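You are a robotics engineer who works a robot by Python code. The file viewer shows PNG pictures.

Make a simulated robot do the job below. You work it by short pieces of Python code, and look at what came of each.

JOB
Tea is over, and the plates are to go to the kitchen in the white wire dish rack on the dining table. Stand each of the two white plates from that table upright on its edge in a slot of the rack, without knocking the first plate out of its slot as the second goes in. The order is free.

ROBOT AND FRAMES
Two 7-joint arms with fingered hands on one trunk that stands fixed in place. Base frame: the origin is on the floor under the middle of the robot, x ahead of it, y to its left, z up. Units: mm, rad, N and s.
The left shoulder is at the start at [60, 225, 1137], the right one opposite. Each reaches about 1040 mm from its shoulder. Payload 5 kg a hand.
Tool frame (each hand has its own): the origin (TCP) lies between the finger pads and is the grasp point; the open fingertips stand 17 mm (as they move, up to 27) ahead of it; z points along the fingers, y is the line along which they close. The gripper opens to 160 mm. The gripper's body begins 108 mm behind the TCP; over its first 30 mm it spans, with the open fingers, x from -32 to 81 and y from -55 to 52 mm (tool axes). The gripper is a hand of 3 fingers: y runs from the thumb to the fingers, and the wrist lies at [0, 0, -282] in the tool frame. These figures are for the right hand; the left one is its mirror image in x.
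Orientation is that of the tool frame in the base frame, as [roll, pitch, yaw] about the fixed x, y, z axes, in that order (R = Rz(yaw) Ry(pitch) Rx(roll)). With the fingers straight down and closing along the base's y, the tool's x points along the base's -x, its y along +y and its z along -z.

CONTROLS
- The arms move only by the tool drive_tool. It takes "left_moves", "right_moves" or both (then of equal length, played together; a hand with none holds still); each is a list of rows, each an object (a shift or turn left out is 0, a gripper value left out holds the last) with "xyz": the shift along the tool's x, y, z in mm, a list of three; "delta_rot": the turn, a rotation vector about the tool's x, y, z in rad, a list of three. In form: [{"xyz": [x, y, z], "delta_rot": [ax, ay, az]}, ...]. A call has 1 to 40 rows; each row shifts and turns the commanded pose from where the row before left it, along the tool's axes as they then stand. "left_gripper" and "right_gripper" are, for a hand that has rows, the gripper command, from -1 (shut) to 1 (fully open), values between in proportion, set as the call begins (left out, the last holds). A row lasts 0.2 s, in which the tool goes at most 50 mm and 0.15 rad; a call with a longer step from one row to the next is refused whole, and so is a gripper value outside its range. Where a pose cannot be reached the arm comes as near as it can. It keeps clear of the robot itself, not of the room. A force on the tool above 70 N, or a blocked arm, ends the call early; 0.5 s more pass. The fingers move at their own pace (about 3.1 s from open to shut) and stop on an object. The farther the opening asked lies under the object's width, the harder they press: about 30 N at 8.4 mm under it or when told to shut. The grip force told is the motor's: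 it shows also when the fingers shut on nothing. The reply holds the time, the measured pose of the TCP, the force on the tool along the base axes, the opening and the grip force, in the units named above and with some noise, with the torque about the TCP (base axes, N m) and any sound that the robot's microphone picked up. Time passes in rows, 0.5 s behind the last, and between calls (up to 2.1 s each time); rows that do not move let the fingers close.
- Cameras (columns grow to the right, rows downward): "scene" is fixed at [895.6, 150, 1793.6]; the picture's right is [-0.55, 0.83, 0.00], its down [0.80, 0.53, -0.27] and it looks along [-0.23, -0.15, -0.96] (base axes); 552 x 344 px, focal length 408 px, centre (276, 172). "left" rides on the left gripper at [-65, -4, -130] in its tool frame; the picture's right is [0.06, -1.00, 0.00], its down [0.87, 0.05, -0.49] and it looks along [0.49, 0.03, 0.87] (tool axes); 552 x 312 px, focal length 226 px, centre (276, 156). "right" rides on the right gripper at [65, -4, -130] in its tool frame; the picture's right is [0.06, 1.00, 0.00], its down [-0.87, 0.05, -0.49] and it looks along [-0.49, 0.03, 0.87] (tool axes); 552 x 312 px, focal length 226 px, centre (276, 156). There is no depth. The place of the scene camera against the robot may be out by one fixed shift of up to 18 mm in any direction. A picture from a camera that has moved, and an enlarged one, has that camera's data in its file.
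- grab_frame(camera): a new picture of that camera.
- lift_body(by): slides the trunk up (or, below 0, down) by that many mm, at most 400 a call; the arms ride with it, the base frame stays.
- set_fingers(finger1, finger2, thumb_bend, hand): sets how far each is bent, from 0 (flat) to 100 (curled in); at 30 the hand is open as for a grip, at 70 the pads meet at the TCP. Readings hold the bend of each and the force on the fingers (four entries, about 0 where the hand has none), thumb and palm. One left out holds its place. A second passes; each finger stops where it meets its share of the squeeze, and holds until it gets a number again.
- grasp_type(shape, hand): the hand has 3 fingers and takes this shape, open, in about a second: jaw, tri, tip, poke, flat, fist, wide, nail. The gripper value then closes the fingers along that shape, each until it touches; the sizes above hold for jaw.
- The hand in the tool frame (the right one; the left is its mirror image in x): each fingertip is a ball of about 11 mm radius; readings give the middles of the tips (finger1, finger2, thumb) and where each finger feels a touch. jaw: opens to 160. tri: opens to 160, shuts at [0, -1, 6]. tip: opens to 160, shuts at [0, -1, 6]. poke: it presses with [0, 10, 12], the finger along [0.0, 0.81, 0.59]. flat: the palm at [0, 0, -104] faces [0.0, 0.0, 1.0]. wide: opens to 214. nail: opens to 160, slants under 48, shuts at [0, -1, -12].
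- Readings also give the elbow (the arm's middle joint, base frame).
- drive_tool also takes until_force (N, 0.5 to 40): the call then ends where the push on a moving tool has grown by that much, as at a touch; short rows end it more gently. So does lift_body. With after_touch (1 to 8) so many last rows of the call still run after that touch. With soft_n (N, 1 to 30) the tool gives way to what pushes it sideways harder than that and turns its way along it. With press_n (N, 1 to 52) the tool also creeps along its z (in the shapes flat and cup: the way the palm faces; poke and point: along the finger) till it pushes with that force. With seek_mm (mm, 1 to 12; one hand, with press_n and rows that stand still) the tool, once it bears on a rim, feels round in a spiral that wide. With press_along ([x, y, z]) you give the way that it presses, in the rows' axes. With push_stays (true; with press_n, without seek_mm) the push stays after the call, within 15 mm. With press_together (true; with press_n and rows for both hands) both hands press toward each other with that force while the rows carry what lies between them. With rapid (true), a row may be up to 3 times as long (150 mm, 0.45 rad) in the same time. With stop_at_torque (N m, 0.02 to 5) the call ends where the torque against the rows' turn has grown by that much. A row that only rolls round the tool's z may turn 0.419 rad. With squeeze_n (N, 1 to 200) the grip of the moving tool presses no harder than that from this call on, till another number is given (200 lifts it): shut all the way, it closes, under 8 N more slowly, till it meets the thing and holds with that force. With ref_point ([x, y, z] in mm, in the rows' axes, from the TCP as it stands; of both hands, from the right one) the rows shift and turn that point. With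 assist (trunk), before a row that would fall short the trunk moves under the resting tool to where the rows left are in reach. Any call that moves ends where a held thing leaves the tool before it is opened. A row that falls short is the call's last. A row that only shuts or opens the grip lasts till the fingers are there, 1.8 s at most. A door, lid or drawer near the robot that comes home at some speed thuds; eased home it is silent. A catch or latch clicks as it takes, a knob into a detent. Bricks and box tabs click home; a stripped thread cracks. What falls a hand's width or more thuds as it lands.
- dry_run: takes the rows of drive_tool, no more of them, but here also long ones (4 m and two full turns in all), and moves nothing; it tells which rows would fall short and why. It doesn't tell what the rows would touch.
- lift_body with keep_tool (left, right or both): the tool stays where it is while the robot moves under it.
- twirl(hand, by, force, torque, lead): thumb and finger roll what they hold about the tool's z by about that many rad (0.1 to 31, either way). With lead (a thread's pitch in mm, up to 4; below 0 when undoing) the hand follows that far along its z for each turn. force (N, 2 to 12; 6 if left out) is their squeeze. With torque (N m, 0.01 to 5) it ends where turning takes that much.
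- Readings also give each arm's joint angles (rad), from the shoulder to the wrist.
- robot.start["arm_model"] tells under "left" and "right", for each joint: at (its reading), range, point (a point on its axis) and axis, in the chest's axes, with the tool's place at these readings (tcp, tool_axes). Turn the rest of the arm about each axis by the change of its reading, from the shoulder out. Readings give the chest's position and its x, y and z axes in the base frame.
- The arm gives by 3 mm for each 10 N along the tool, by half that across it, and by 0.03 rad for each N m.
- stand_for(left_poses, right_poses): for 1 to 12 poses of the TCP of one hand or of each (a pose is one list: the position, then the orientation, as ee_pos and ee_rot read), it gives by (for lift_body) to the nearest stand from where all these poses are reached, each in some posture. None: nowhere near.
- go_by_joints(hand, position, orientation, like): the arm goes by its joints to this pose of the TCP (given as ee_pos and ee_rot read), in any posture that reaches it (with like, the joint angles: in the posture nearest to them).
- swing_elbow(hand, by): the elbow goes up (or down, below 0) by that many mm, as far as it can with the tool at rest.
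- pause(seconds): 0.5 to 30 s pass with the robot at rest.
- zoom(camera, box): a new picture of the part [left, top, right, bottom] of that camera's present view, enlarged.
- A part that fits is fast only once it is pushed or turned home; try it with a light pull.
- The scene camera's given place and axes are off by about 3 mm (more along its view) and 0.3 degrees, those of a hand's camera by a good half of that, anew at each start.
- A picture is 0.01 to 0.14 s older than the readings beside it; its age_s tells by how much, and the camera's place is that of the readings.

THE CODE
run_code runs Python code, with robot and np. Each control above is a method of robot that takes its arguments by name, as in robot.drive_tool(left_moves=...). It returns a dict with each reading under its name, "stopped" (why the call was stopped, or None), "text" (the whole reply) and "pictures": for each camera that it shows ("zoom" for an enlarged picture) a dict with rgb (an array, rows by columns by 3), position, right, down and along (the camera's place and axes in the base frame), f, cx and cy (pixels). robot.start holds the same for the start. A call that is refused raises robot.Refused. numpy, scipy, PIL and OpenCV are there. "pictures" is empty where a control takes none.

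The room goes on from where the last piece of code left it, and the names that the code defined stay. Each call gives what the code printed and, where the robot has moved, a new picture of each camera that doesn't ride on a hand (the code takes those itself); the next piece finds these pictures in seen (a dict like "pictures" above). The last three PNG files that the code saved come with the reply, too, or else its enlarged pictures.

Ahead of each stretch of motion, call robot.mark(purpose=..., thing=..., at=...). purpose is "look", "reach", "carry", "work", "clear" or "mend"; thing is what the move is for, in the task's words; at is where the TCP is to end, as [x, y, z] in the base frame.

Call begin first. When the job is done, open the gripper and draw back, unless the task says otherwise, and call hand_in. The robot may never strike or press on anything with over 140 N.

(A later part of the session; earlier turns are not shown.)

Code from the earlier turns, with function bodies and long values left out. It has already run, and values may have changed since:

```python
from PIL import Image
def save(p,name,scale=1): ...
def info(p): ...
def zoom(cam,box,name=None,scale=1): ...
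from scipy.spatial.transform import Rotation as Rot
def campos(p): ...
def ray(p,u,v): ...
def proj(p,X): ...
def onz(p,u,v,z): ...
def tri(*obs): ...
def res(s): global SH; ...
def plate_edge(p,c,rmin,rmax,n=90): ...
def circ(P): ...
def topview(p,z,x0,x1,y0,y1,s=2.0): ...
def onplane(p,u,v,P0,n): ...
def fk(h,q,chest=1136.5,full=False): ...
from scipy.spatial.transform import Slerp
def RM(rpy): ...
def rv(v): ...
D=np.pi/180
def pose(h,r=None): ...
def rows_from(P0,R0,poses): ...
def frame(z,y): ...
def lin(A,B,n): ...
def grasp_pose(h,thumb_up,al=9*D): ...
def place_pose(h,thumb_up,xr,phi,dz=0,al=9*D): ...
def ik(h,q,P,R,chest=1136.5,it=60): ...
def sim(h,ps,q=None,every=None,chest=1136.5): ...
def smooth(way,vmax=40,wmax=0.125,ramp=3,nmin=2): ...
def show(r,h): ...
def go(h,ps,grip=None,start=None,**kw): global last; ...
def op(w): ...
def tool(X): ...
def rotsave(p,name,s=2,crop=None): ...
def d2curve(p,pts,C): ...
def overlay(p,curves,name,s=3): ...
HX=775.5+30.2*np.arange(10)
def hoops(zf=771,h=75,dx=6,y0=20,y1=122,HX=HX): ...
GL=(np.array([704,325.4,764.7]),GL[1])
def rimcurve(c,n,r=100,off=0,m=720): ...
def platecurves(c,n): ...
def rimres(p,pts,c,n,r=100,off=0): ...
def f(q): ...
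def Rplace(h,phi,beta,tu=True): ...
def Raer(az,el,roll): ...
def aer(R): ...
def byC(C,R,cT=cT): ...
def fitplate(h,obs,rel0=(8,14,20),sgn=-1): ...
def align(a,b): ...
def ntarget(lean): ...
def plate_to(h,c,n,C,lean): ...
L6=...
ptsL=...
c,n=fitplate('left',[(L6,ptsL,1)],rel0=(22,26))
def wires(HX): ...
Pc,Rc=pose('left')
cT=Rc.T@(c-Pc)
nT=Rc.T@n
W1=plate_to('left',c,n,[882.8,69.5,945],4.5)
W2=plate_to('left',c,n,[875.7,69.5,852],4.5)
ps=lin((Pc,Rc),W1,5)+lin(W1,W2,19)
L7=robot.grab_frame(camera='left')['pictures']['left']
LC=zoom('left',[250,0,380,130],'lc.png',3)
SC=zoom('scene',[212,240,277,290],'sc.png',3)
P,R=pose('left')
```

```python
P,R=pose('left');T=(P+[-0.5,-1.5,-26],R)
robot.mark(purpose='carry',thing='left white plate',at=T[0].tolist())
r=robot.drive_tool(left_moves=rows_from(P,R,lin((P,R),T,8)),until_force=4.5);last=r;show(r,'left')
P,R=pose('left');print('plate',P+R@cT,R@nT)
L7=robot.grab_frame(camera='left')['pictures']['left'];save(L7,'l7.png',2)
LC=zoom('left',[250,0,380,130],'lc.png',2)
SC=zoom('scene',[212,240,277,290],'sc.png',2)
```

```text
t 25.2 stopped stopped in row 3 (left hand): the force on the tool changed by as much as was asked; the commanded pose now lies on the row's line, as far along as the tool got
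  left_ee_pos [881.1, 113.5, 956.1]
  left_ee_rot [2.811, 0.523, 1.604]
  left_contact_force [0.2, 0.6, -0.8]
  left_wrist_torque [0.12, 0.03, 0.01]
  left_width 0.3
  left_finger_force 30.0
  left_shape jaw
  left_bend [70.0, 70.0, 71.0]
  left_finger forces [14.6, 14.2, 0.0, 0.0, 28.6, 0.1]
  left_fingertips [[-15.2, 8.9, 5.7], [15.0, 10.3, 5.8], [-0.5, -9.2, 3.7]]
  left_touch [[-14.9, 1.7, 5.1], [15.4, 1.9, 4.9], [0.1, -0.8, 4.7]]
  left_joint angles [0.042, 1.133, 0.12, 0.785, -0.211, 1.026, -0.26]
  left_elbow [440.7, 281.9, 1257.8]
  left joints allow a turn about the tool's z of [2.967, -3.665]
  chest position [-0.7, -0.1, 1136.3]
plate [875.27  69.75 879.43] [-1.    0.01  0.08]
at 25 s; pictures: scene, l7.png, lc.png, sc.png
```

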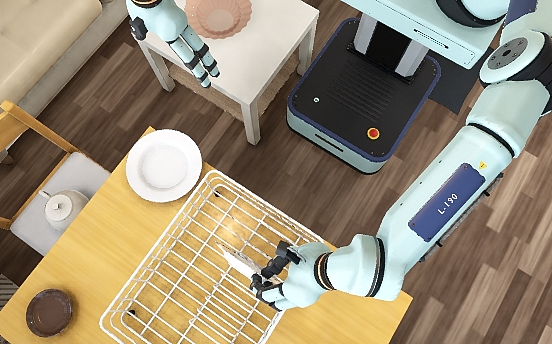

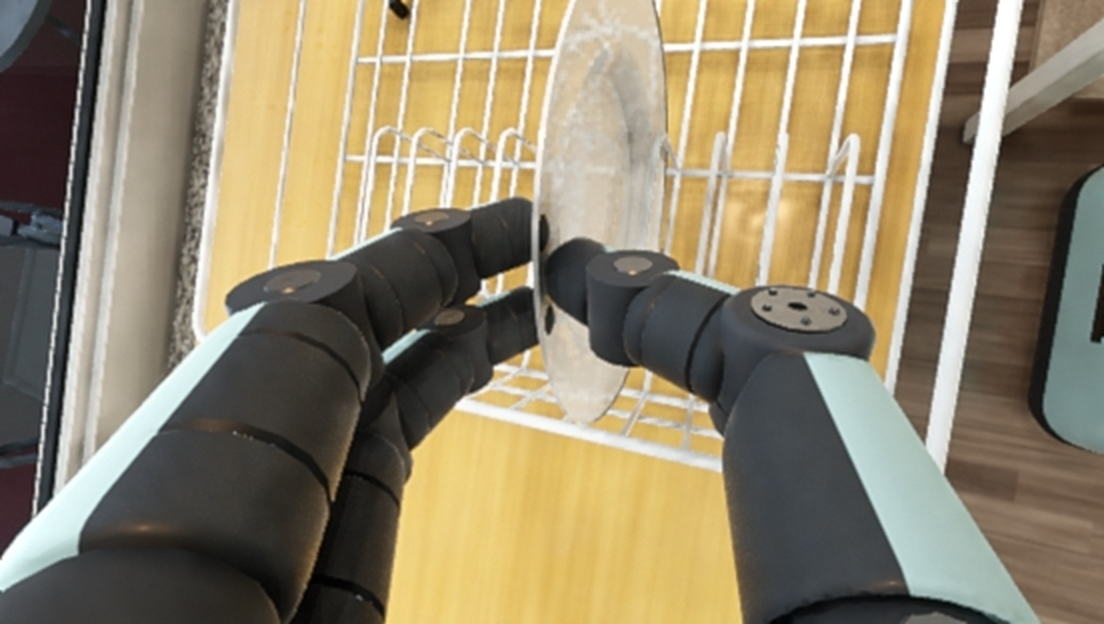

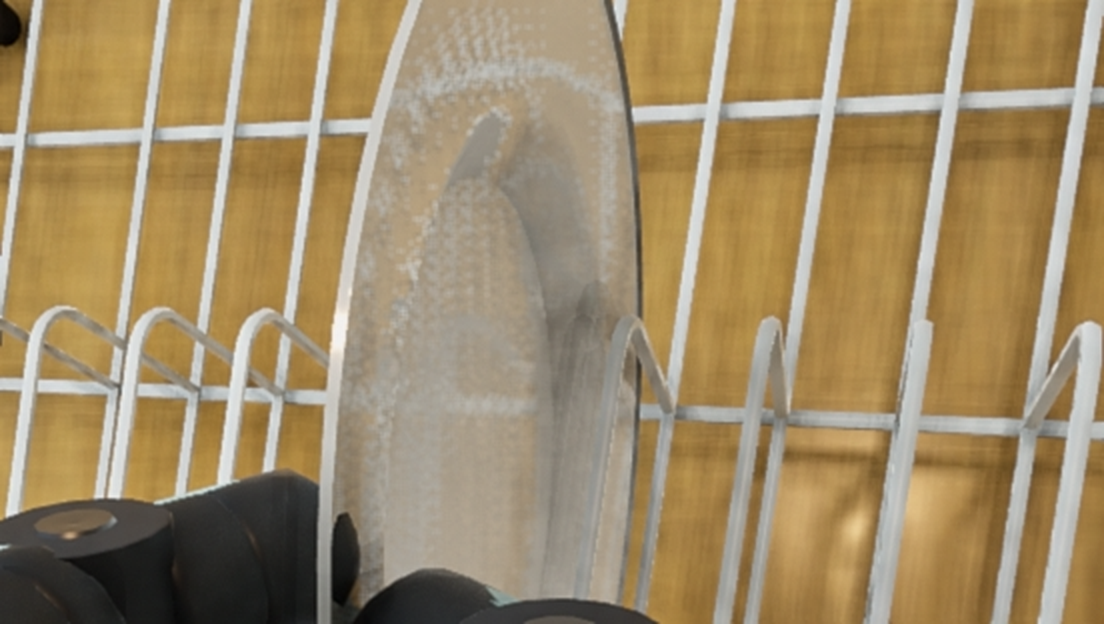

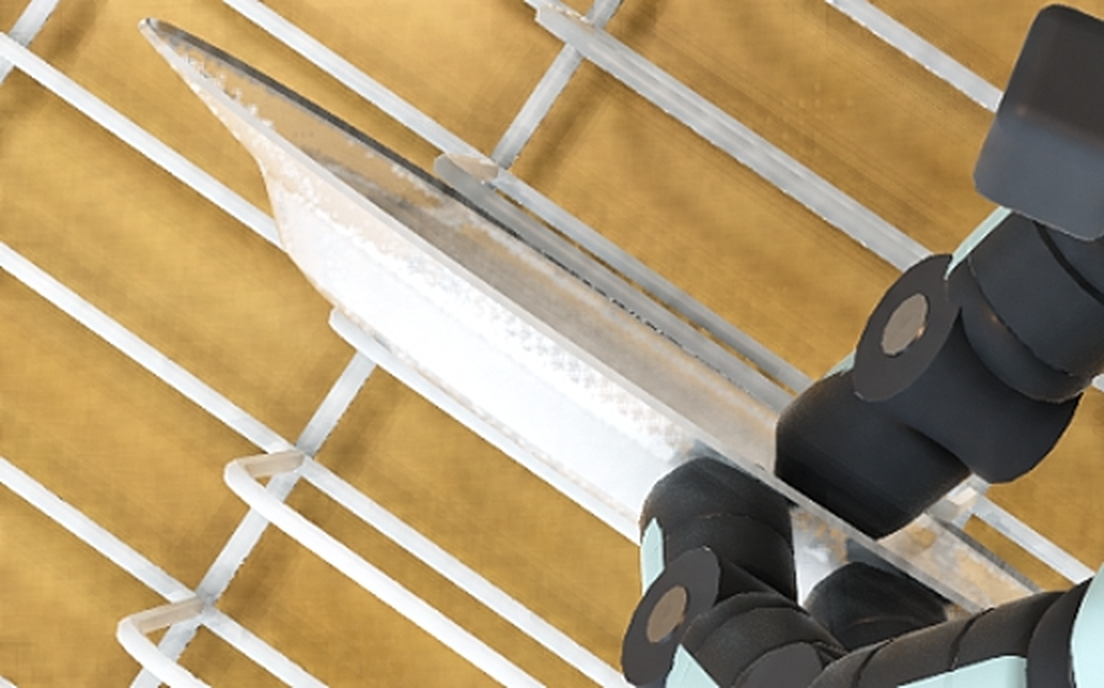

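```python
GR=(np.array([703.5,-275,764.7]),GL[1].copy());AR=(GR[0]-GR[1][:,2]*70,GR[1])
P0,R0r=pose('right');Rm0=R0r@rv([0,0,np.pi])
sl=Slerp([0,1],Rot.from_matrix([Rm0,AR[1]]))
way=[(P0+(AR[0]-P0)*t,sl(t).as_matrix()@rv([0,0,-np.pi*(1-t)])) for t in np.linspace(0,1,9)]
psR=smooth(way,vmax=40,wmax=0.145,ramp=3);print(len(psR))
Q,E=sim('right',psR)
for i in range(0,len(psR)+1,3): print(i,Q[i],round(E[i],3))
print(Q[-1],abs(np.diff(Q,axis=0)).max())
print(robot.dry_run(right_moves=rows_from(P0,R0r,psR))['text'])
```

```text
35
0 [ 0.05  0.5   0.06  1.57 -0.79  1.31 -1.73] 0.0
3 [ 0.08  0.47  0.05  1.64 -0.69  1.16 -1.5 ] 0.0
6 [ 0.12  0.43  0.02  1.78 -0.51  0.88 -1.1 ] 0.0
9 [ 0.16  0.41 -0.01  1.9  -0.29  0.6  -0.79] 0.0
12 [ 0.28  0.42  0.05  2.02  0.01  0.33 -0.58] 0.0
15 [ 0.58  0.48  0.34  2.12  0.36  0.04 -0.48] 0.0
18 [ 0.98  0.67  0.75  2.21  0.5  -0.28 -0.25] 0.0
21 [ 1.21  0.95  0.99  2.27  0.5  -0.58  0.04] 0.0
24 [ 1.37  1.29  1.1   2.29  0.42 -0.79  0.29] 0.0
27 [ 1.5   1.64  1.16  2.28  0.29 -0.89  0.48] 0.0
30 [ 1.62  1.94  1.16  2.24  0.07 -0.85  0.7 ] 0.0
33 [ 1.67  2.06  1.07  2.15 -0.3  -0.79  1.24] 0.0
[ 1.65  2.06  1.03  2.13 -0.42 -0.83  1.48] 0.23316048322350724
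every row is in reach
right fingertips at the last pose, as now bent (base frame): [[627.0, -290.0, 687.0], [627.0, -260.0, 687.0], [654.0, -275.0, 867.0]]
at 25 s; pictures: scene
```

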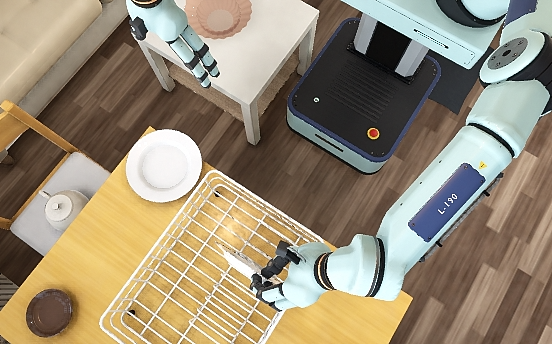

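```python
robot.mark(purpose='reach',thing='right white plate',at=AR[0].tolist())
r=go('right',psR,op(26));show(r,'left')
R1=robot.grab_frame(camera='right')['pictures']['right'];save(R1,'r1.png',2);print(info(R1))
RC=zoom('right',[170,170,290,290],'rc.png',3)
```

```text
t 32.5 stopped None
  right_ee_pos [634.9, -275.0, 776.2]
  right_ee_rot [-1.728, 0.001, -1.57]
  right_contact_force [0.5, -0.1, -1.1]
  right_wrist_torque [-0.01, 0.05, 0.02]
  right_width 26.1
  right_finger_force 0.1
  right_shape jaw
  right_bend [64.0, 64.0, 64.0]
  right_finger forces [0.0, 0.0, 0.0, 0.0, 0.0, 0.0]
  right_fingertips [[14.5, 23.5, 5.9], [-15.2, 23.1, 6.6], [-0.3, -24.8, 5.0]]
  right_joint angles [1.648, 2.054, 1.026, 2.128, -0.422, -0.836, 1.485]
  right_elbow [67.1, -477.6, 823.0]
  right joints allow a turn about the tool's z of [1.396, -6.283]
  chest position [-0.7, -0.2, 1136.7]
  err [0.54 0.   0.55] [0.06 0.01 0.05]
t 32.5 stopped None
  left_ee_pos [881.1, 113.4, 956.2]
  left_ee_rot [2.811, 0.523, 1.604]
  left_contact_force [0.0, 0.0, -1.8]
  left_wrist_torque [0.09, -0.02, 0.01]
  left_width 0.3
  left_finger_force 30.3
  left_shape jaw
  left_bend [70.0, 70.0, 71.0]
  left_finger forces [14.5, 13.7, 0.0, 0.0, 28.3, 0.0]
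  left_fingertips [[-15.2, 8.9, 5.7], [15.0, 10.3, 5.8], [-0.5, -9.2, 3.7]]
  left_touch [[-14.8, 2.4, 5.4], [14.5, 2.0, 4.6], [-0.4, -1.3, 5.1]]
  left_joint angles [0.044, 1.133, 0.12, 0.785, -0.209, 1.026, -0.262]
  left_elbow [440.7, 281.9, 1257.8]
  chest position [-0.7, -0.2, 1136.7]
{'position': [506.0, -340.0, 799.9], 'right': [-0.1553, -0.0619, -0.9859], 'down': [-0.4928, 0.8698, 0.023], 'along': [0.8562, 0.4894, -0.1656], 'f': 226.4, 'cx': 276.0, 'cy': 156.0, 'age_s': 0.054, 'rgb': (312, 552, 3)}
at 33 s; pictures: scene, r1.png, rc.png
```

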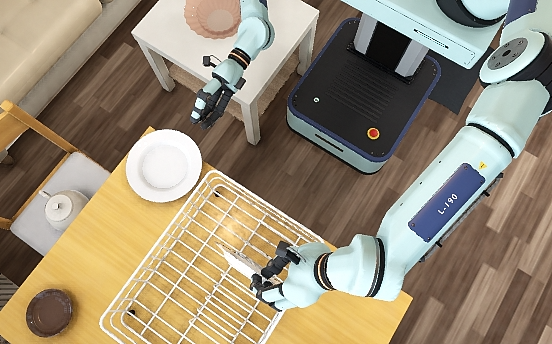

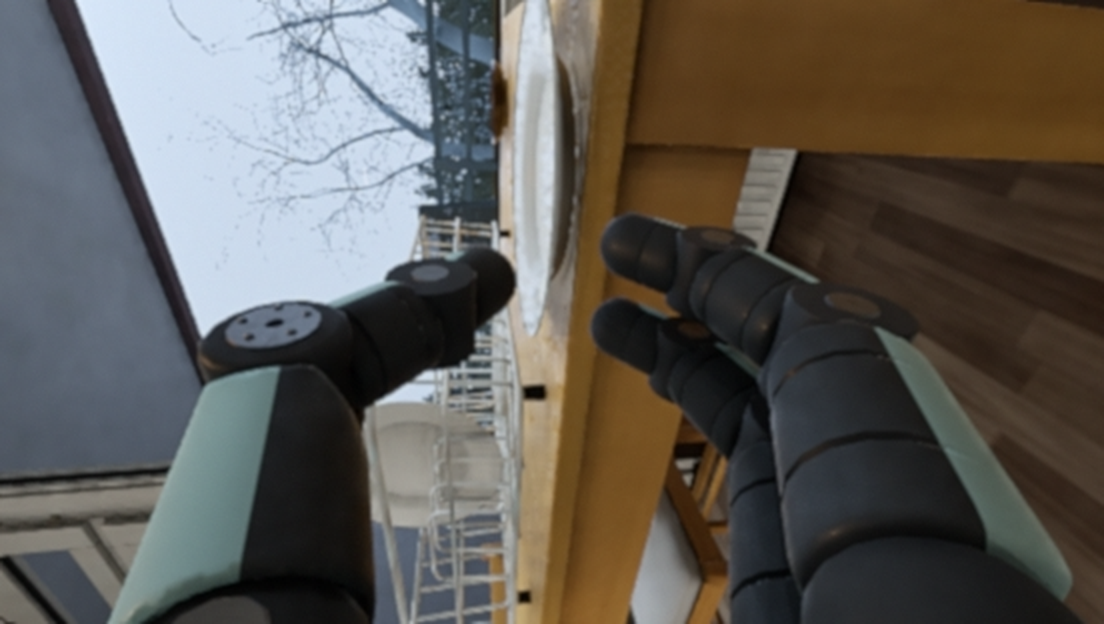

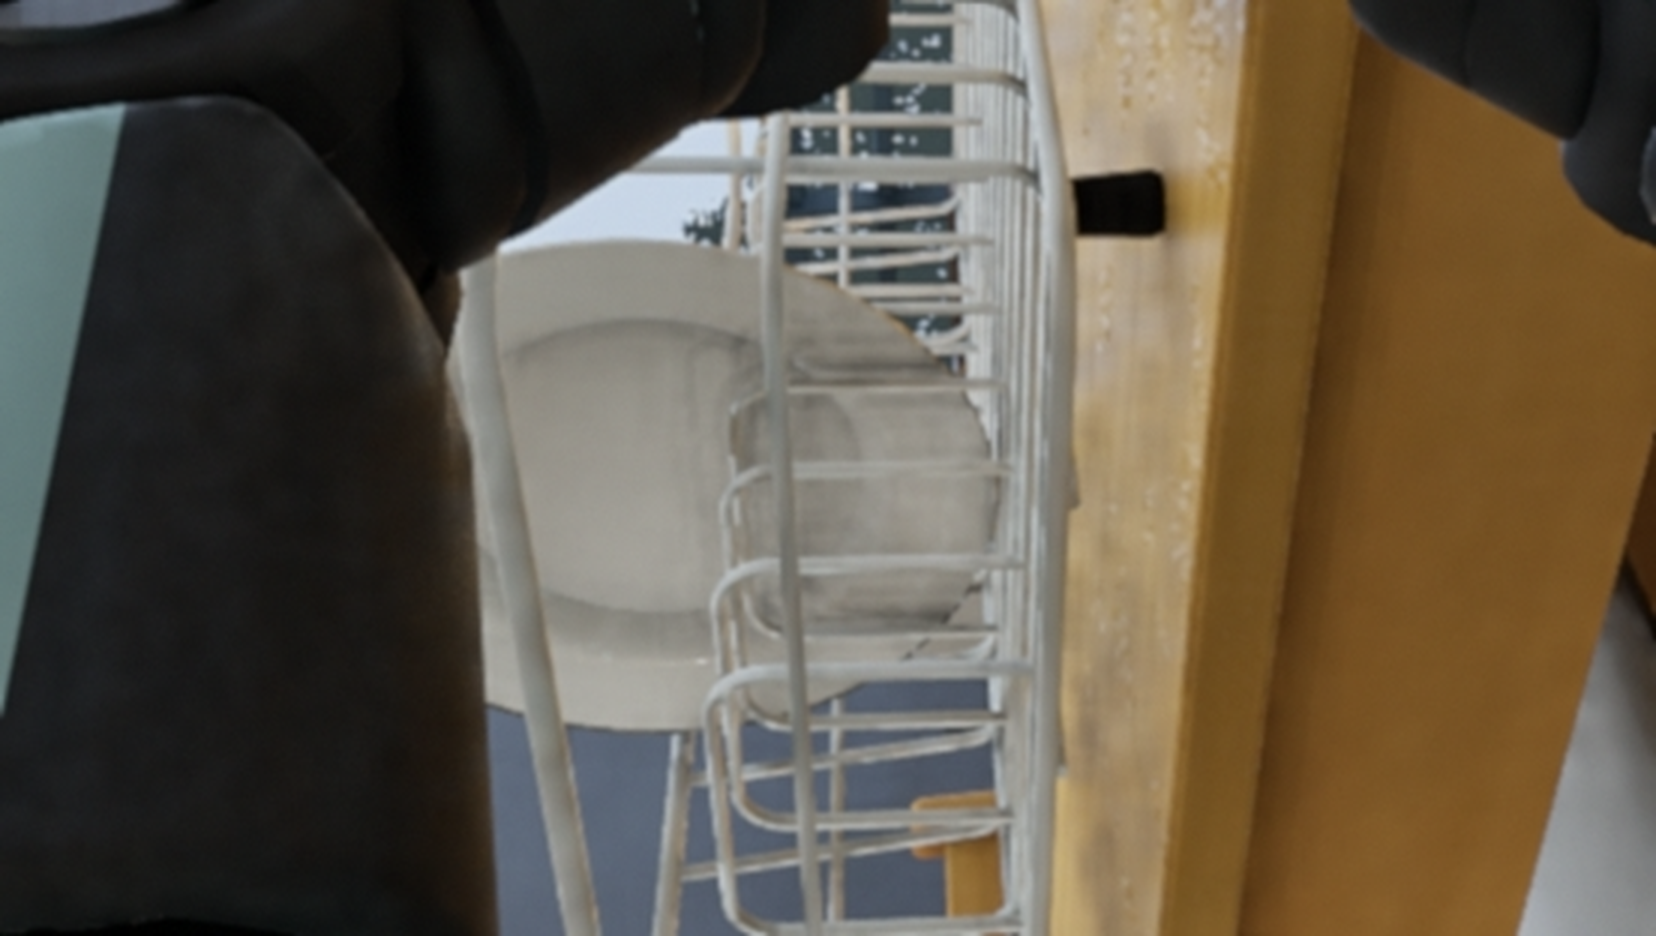

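```python
RD=zoom('right',[228,212,272,256])
P,R=pose('left')
ptsR=np.array([(500,251),(630,239),(740,252),(840,287),(910,333),(975,405),(997,480),(985,575),(915,650),(850,690),(680,730),(590,727),(495,707)])/3
LC=zoom('left',[250,0,380,130]);L7=robot.grab_frame(camera='left')['pictures']['left']
ptsLC=np.array([(918,5),(946,150),(961,330),(963,450),(960,620),(948,780),(937,890),(628,5),(572,200),(533,400),(508,600),(497,850)])/3
c,n=fitplate('left',[(LC,ptsLC,1),(RC,ptsR,0.7),(L7,np.array([(586,421)])/2,1)],rel0=(22,25))
print('bottom',rimcurve(c,n)[np.argmin(rimcurve(c,n)[:,2])])
overlay(RC,platecurves(c,n)[:1]+hoops(772,76,y0=19,y1=121,HX=HX[:5]-1)+wires(HX[3:5]-1)[:2],'o1.png',3)
im=np.asarray(RD['rgb']).astype(float);g=np.clip((im-60)*1.8,0,255).astype(np.uint8)
Image.fromarray(g).resize((1656,936),Image.BICUBIC).rotate(-90,expand=True).save('rd.png')
```

```text
tool c [  5.04 -35.69  86.16] n [-0.015, -0.916, -0.401] rel 23.65340286227225 res [ 1.01  0.42 -0.1  -0.39 -0.34 -0.34 -0.02  1.8   0.51  0.06 -0.08 -0.44 -0.59 -0.78 -0.31  0.13  0.12  0.83  0.31  1.35 -0.19 -0.14  0.01  0.22
  0.56  0.01]
base c [876.71  71.11 873.05] n [-1.   -0.01  0.08] lean 4.519977980104302 yaw 0.3012331543246795
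bottom [868.84  70.77 773.36]
at 33 s; pictures: o1.png, rd.png
```

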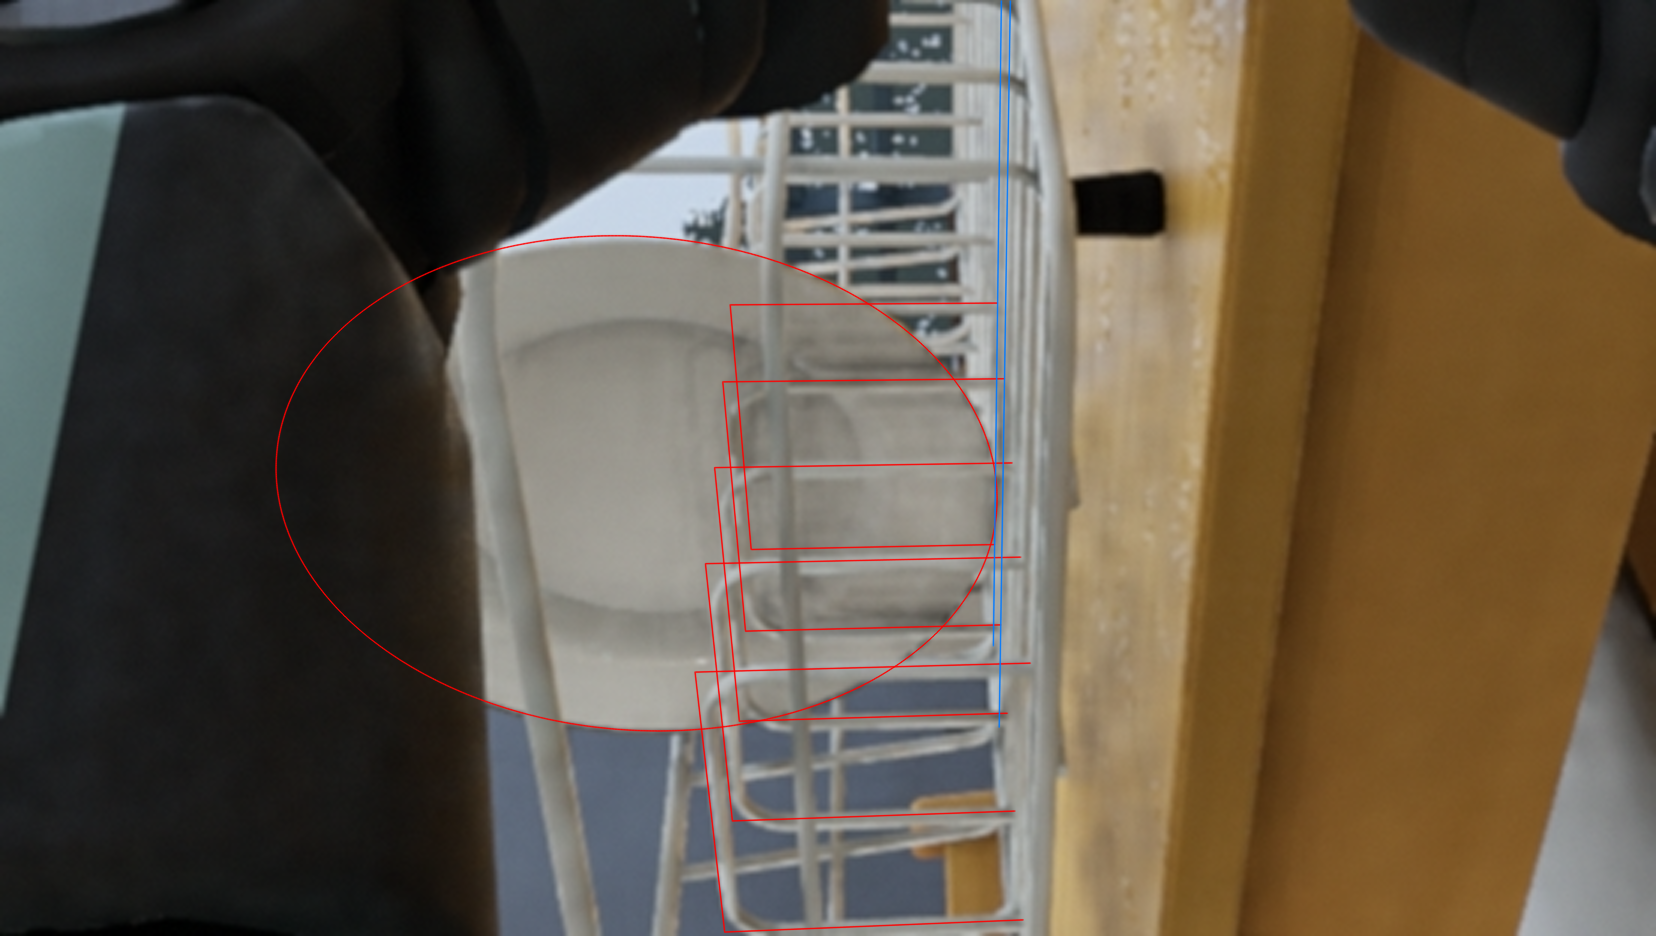

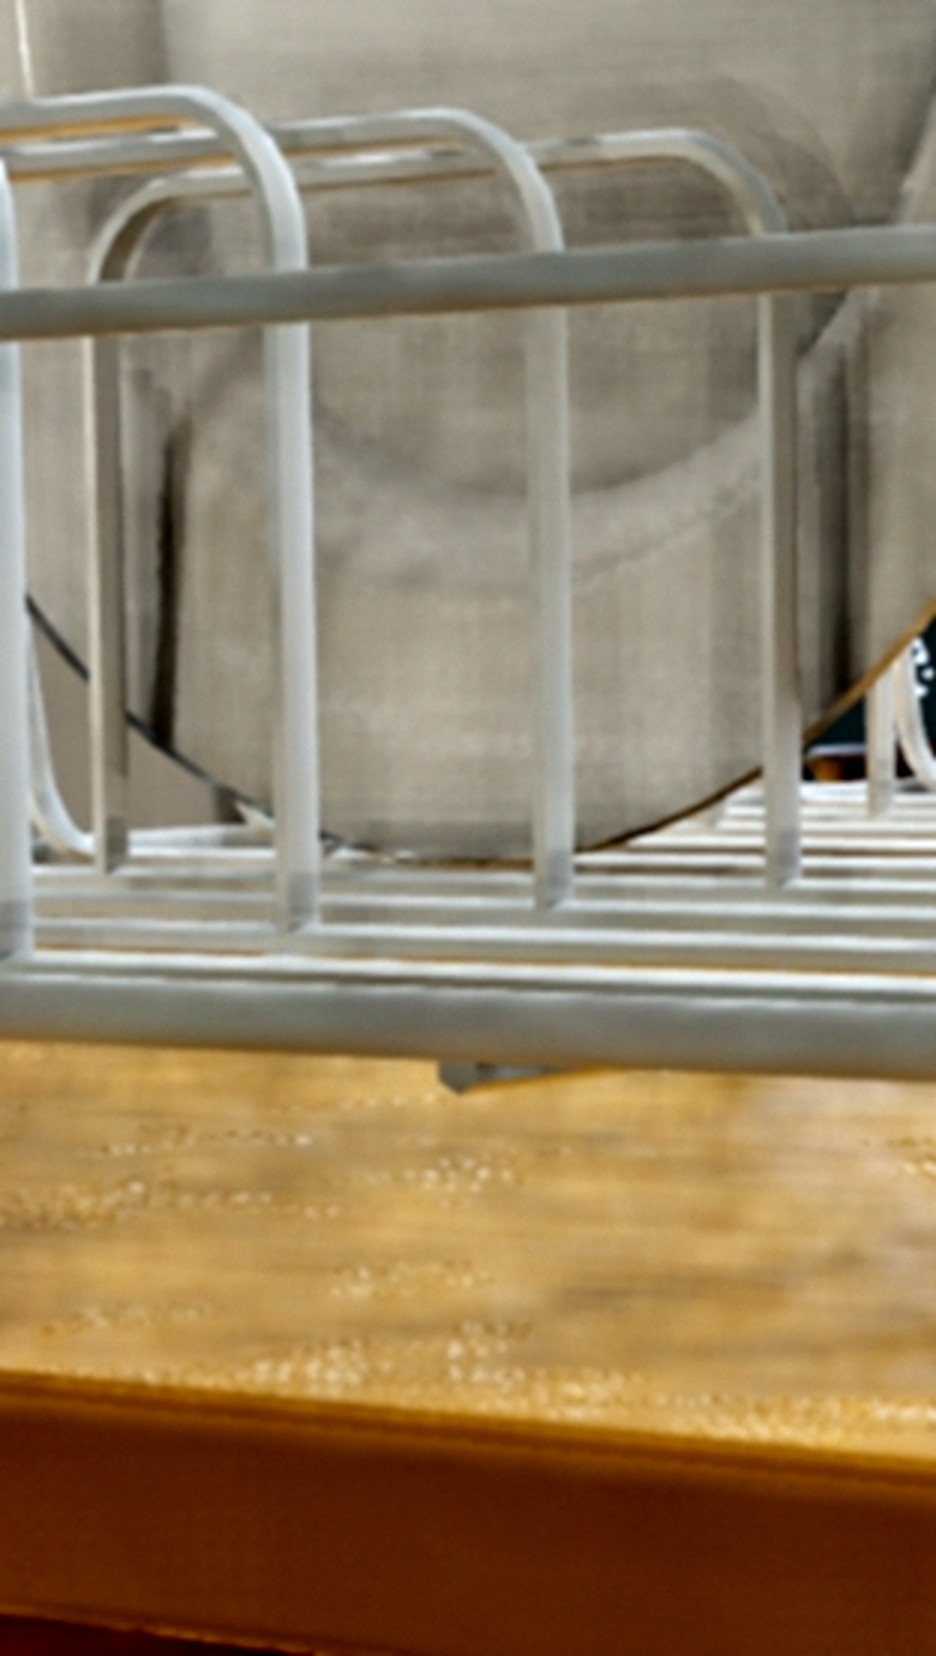

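```python
P,R=pose('left')
robot.mark(purpose='clear',thing='left white plate',at=(P+[4,0,0]).tolist())
r=go('left',lin((P,R),(P+[4,0,0],R),4),op(40))
L8=robot.grab_frame(camera='left')['pictures']['left'];save(L8,'l8.png',2)
SC=zoom('scene',[200,230,300,310],'sc.png',2)
RC=zoom('right',[170,170,290,290],'rc.png',2)
```

```text
t 34.7 stopped None
  left_ee_pos [885.1, 112.8, 955.9]
  left_ee_rot [2.807, 0.526, 1.602]
  left_contact_force [-0.3, -0.4, -0.5]
  left_wrist_torque [-0.03, 0.03, 0.02]
  left_width 39.2
  left_finger_force 0.0
  left_shape jaw
  left_bend [60.0, 60.0, 60.0]
  left_finger forces [0.0, 0.0, 0.0, 0.0, 0.1, 0.1]
  left_fingertips [[-14.9, 30.7, 5.9], [14.7, 30.2, 6.7], [0.3, -32.5, 4.3]]
  left_joint angles [0.042, 1.145, 0.12, 0.759, -0.213, 1.044, -0.267]
  left_elbow [442.1, 279.2, 1252.7]
  left joints allow a turn about the tool's z of [2.967, -3.665]
  chest position [-0.8, -0.2, 1136.7]
  err [ 0.  -0.6 -0.3] [-0.17 -0.2   0.  ]
at 35 s; pictures: scene, l8.png, sc.png, rc.png
```

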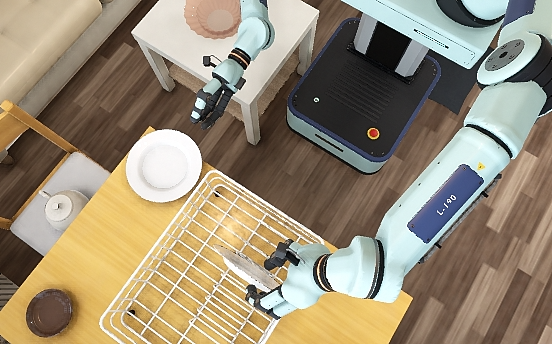

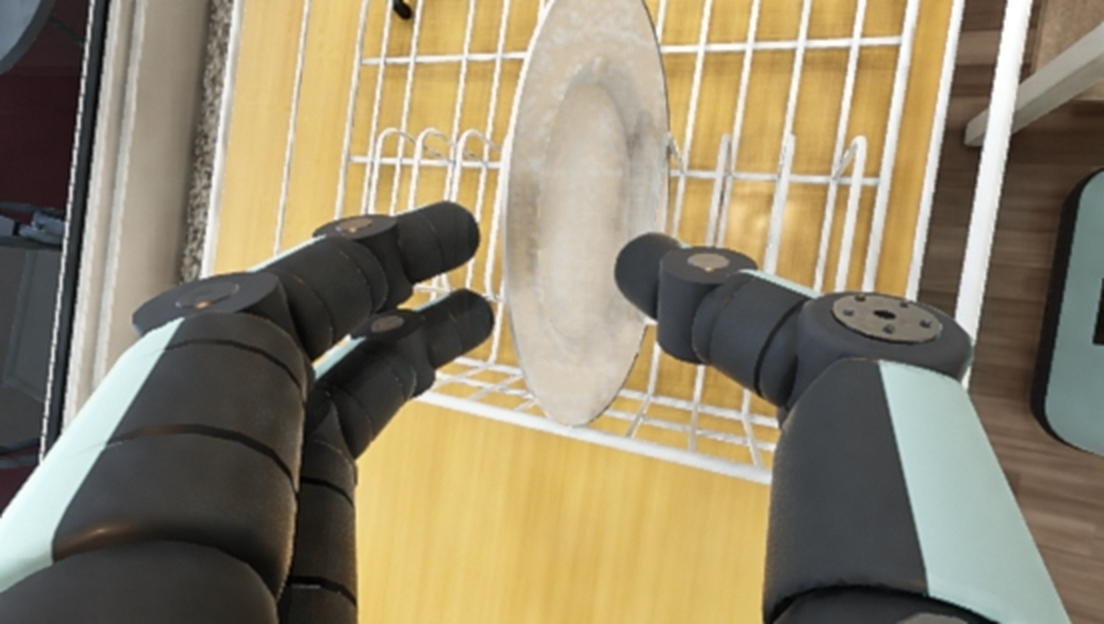

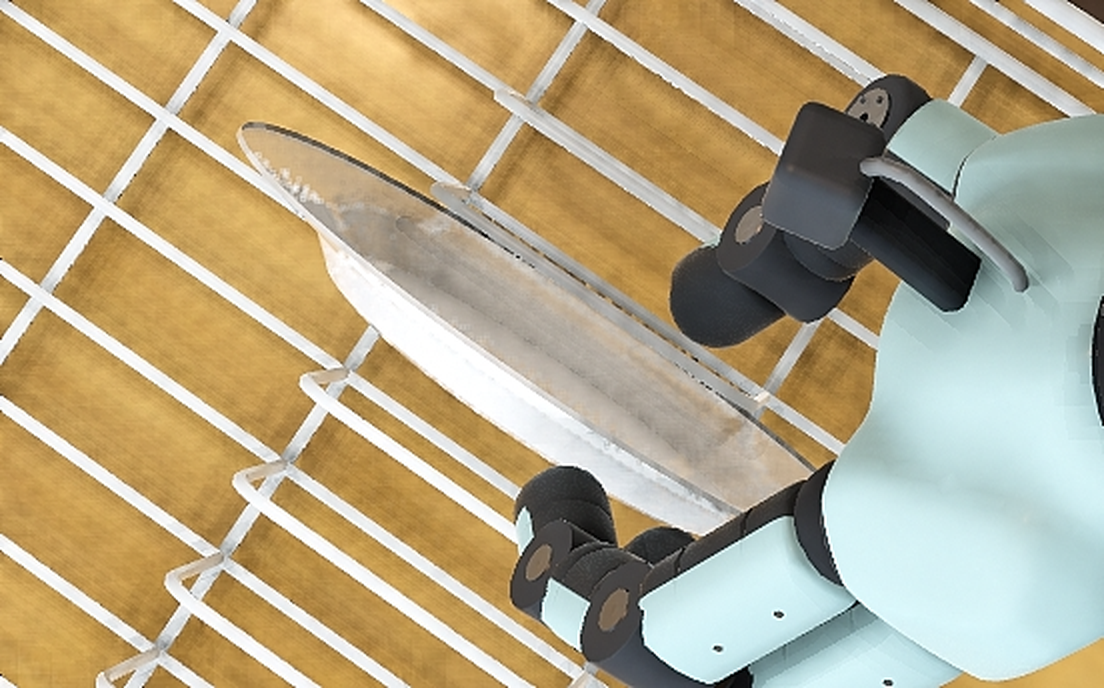

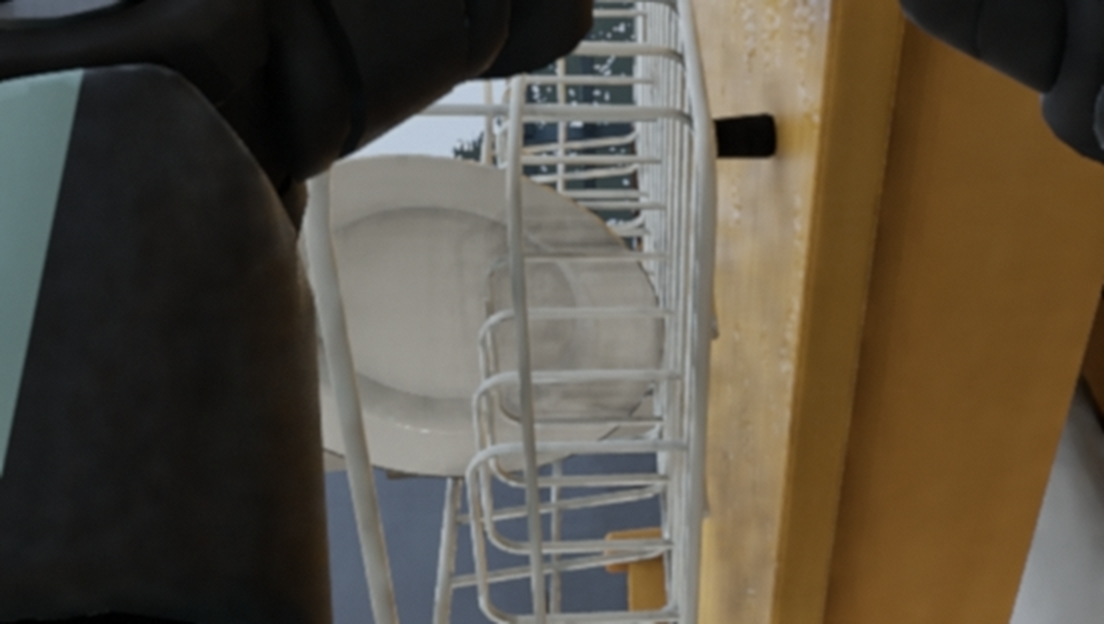

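```python
RA=zoom('right',[215,0,325,180],'ra.png',3)
P,R=pose('right')
print([proj(RA,P+R@np.array(t))*3 for t in last['right_fingertips']])
cR=np.array([791.,-275,769])
overlay(RA,[(rimcurve(cR,[0,0,1]),(255,0,0)),([[720.5,y,750] for y in(-400,-300,-200,-100)],(0,255,0))],'o1.png',3)
L8=robot.grab_frame(camera='left')['pictures']['left']
c1,n1=fitplate('left',[(L8,np.array([(550,5),(520,90),(506,180),(506,290),(520,375),(570,425),(605,408),(635,360),(665,220),(668,130),(660,50),(646,3)])/2,1)],rel0=(26,30))
```

```text
[array([1051.87,  633.88]), array([1017.38,  838.22]), array([659.6 , 723.89])]
tool c [  5.13 -31.55  81.24] n [-0.03, -0.892, -0.451] rel 26.83278436775488 res [ 0.08 -0.16 -0.22 -0.16  1.53 -0.81  0.21  1.07 -0.33 -0.45  0.06  0.15]
base c [883.21  73.43 878.01] n [-0.99  0.01  0.13] lean 7.504243001969329 yaw -0.5783925775212657
at 35 s; pictures: ra.png, o1.png
```

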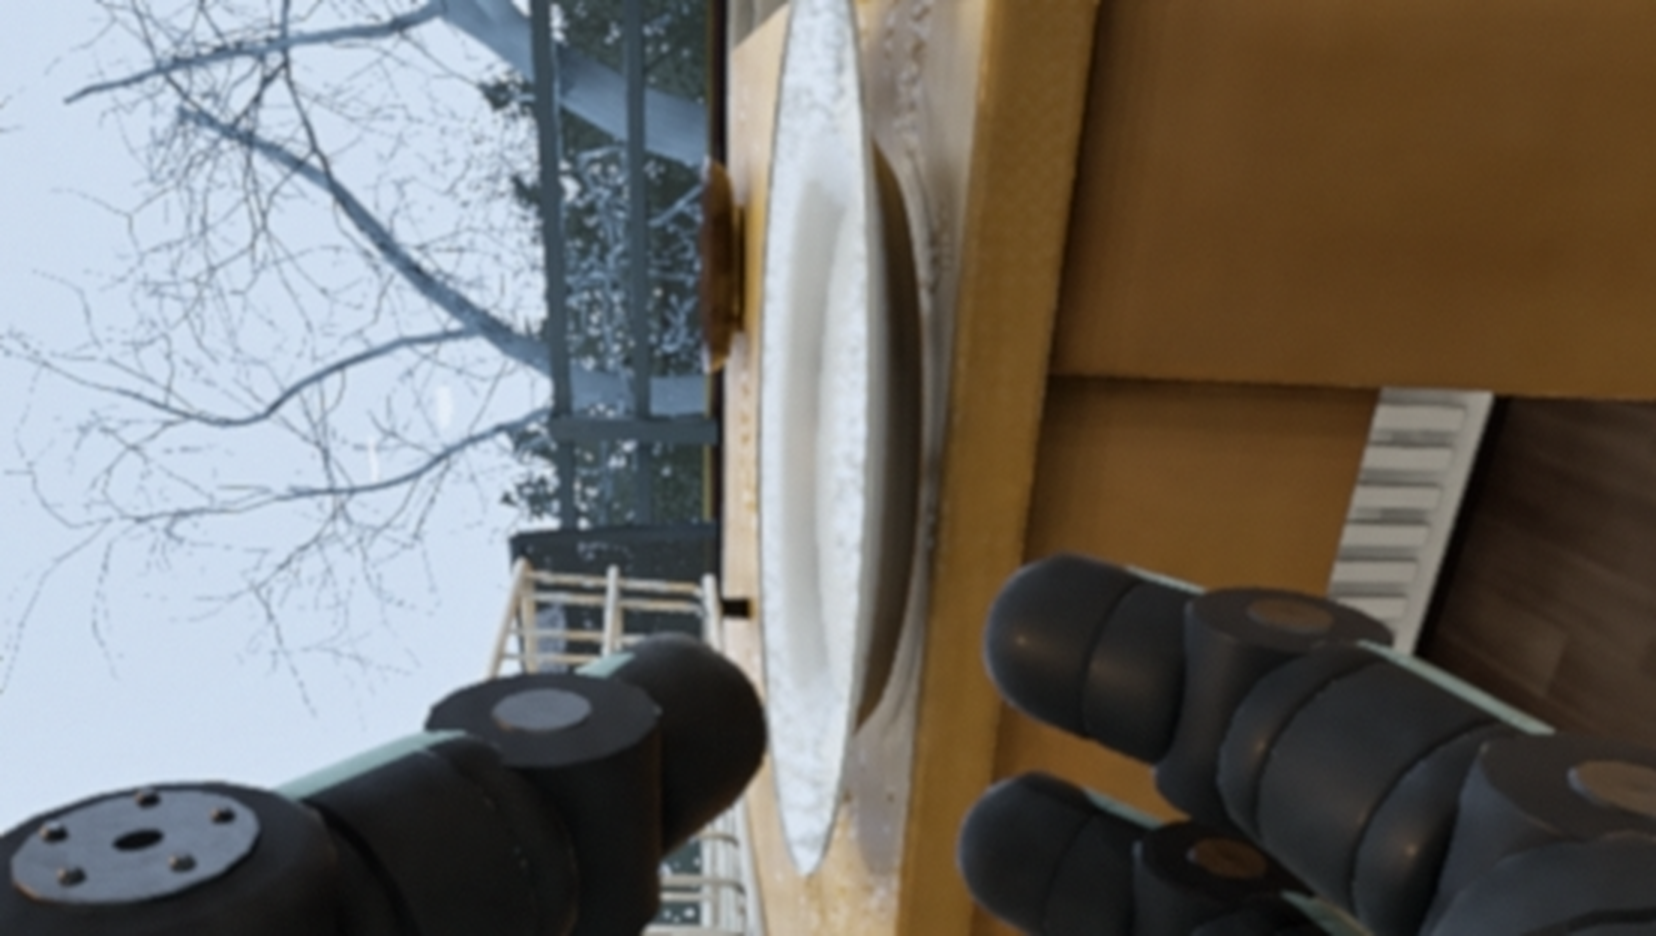

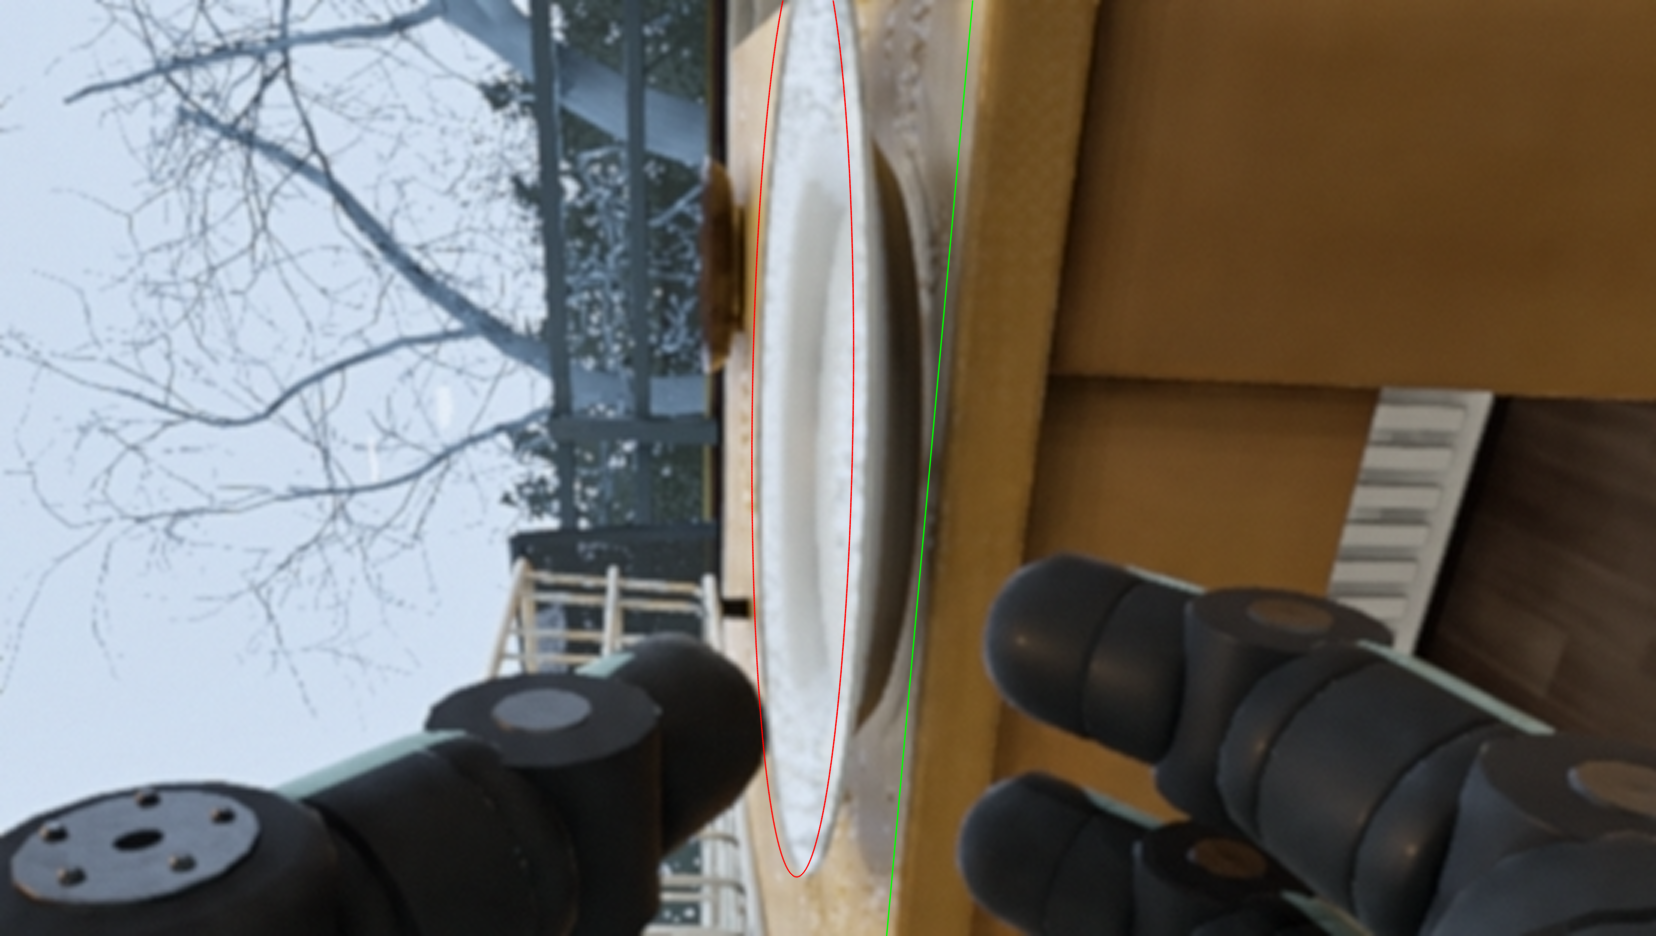

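```python
PL,RL=pose('left');PR,RR=pose('right')
RLe=rv([-18*D,0,0])@RL
way=[(PL,RL),(PL+[6,22,38],RL),(PL+[-25,75,95],rv([-4*D,0,0])@RL),(np.array([660,330,1060.]),RLe)]
psL=smooth(way,vmax=34,wmax=0.1,ramp=4)
GR=(np.array([703.8,-275,764.7]),GL[1].copy())
psR=smooth([(PR,RR),GR],vmax=14,ramp=2)
print(len(psL),len(psR));psR=[(PR,RR)]*(len(psL)-len(psR))+psR
# clearance of the left fingertips to the first plate
for P,R in psL[:6]:
    T=np.array([P+R@np.array(t) for t in last['left_fingertips']]);d=T-np.array([883,72,873]);ax=d@n1
    print(np.round(ax,1),np.round(np.linalg.norm(d-np.outer(ax,n1),axis=1)))
a=dict(left_moves=rows_from(PL,RL,psL),right_moves=rows_from(PR,RR,psR))
d=robot.dry_run(**a);print(d['text'])
if 'every row is in reach' in d['text']:
    robot.mark(purpose='reach',thing='right white plate',at=GR[0].tolist())
    r=robot.drive_tool(**a);last=r;show(r,'left');show(r,'right')
    if not r['stopped'] and np.linalg.norm(r['right_contact_force'])<6 and np.linalg.norm(pose('right')[0]-GR[0])<3.5:
        r=robot.drive_tool(right_moves=[{}],right_gripper=-1);last=r;show(r,'right')
    R2=robot.grab_frame(camera='right')['pictures']['right'];save(R2,'r2.png',2)
    L9=robot.grab_frame(camera='left')['pictures']['left'];save(L9,'l9.png',2)
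```

```text
15 7
[-21.5 -22.3  35.1] [110. 107.  81.]
[-22.4 -23.2  34.2] [124. 122.  95.]
[-21.2 -22.1  35.4] [146. 144. 117.]
[-13.1 -14.   43.5] [174. 171. 145.]
[ 2.8  1.8 59.4] [202. 200. 174.]
[23.3 22.2 79.9] [221. 220. 194.]
every row is in reach
left fingertips at the last pose, as now bent (base frame): [[692.0, 324.0, 1075.0], [691.0, 343.0, 1052.0], [632.0, 318.0, 1051.0]]
right fingertips at the last pose, as now bent (base frame): [[706.0, -290.0, 741.0], [706.0, -260.0, 741.0], [713.0, -276.0, 789.0]]
t 38.2 stopped None
  left_ee_pos [659.3, 328.9, 1061.1]
  left_ee_rot [2.825, 0.837, 1.611]
  left_contact_force [-0.2, -0.4, -0.2]
  left_wrist_torque [0.0, -0.01, 0.02]
  left_width 39.2
  left_finger_force 0.0
  left_shape jaw
  left_bend [60.0, 60.0, 60.0]
  left_finger forces [0.1, 0.1, 0.0, 0.1, 0.0, 0.0]
  left_fingertips [[-14.9, 30.7, 5.9], [14.7, 30.2, 6.7], [0.3, -32.5, 4.3]]
  left_joint angles [0.719, 0.536, 0.384, 1.552, 0.14, 1.14, -0.829]
  left_elbow [246.0, 474.6, 1393.1]
  left joints allow a turn about the tool's z of [2.967, -5.236]
  chest position [-0.9, -0.3, 1136.1]
t 38.2 stopped None
  right_ee_pos [703.8, -273.9, 764.4]
  right_ee_rot [-1.73, -0.003, -1.57]
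  right_contact_force [0.2, -0.4, -0.1]
  right_wrist_torque [0.01, -0.01, -0.02]
  right_width 26.1
  right_finger_force 0.1
  right_shape jaw
  right_bend [64.0, 64.0, 64.0]
  right_finger forces [0.0, 0.1, 0.0, 0.0, 0.1, 0.0]
  right_fingertips [[14.5, 23.5, 5.9], [-15.2, 23.1, 6.6], [-0.3, -24.8, 5.0]]
  right_joint angles [1.347, 1.869, 0.995, 1.937, -0.417, -0.981, 1.868]
  right_elbow [174.5, -515.0, 879.8]
  right joints allow a turn about the tool's z of [1.396, -6.283]
  chest position [-0.9, -0.3, 1136.1]
t 39.7 stopped None
  right_ee_pos [704.1, -275.5, 765.0]
  right_ee_rot [-1.73, -0.003, -1.57]
  right_contact_force [1.4, 0.3, 2.5]
  right_mean force [-0.19, -0.09, 0.55]
  right_wrist_torque [-0.03, 0.06, 0.0]
  right_width 1.7
  right_finger_force 30.1
  right_shape jaw
  right_bend [71.0, 71.0, 70.0]
  right_finger forces [11.3, 11.3, 0.0, 0.0, 25.5, 0.1]
  right_fingertips [[15.0, 9.2, 5.3], [-15.0, 9.0, 5.2], [0.3, -10.6, 3.7]]
  right_touch [[15.9, 0.8, 6.4], [-15.7, 0.6, 5.4], [0.6, -2.2, 2.9]]
  right_joint angles [1.347, 1.869, 0.998, 1.939, -0.414, -0.981, 1.866]
  right_elbow [174.4, -516.8, 882.7]
  right joints allow a turn about the tool's z of [1.396, -6.283]
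  chest position [-0.9, -0.1, 1136.1]
at 40 s; pictures: scene, r2.png, l9.png
```

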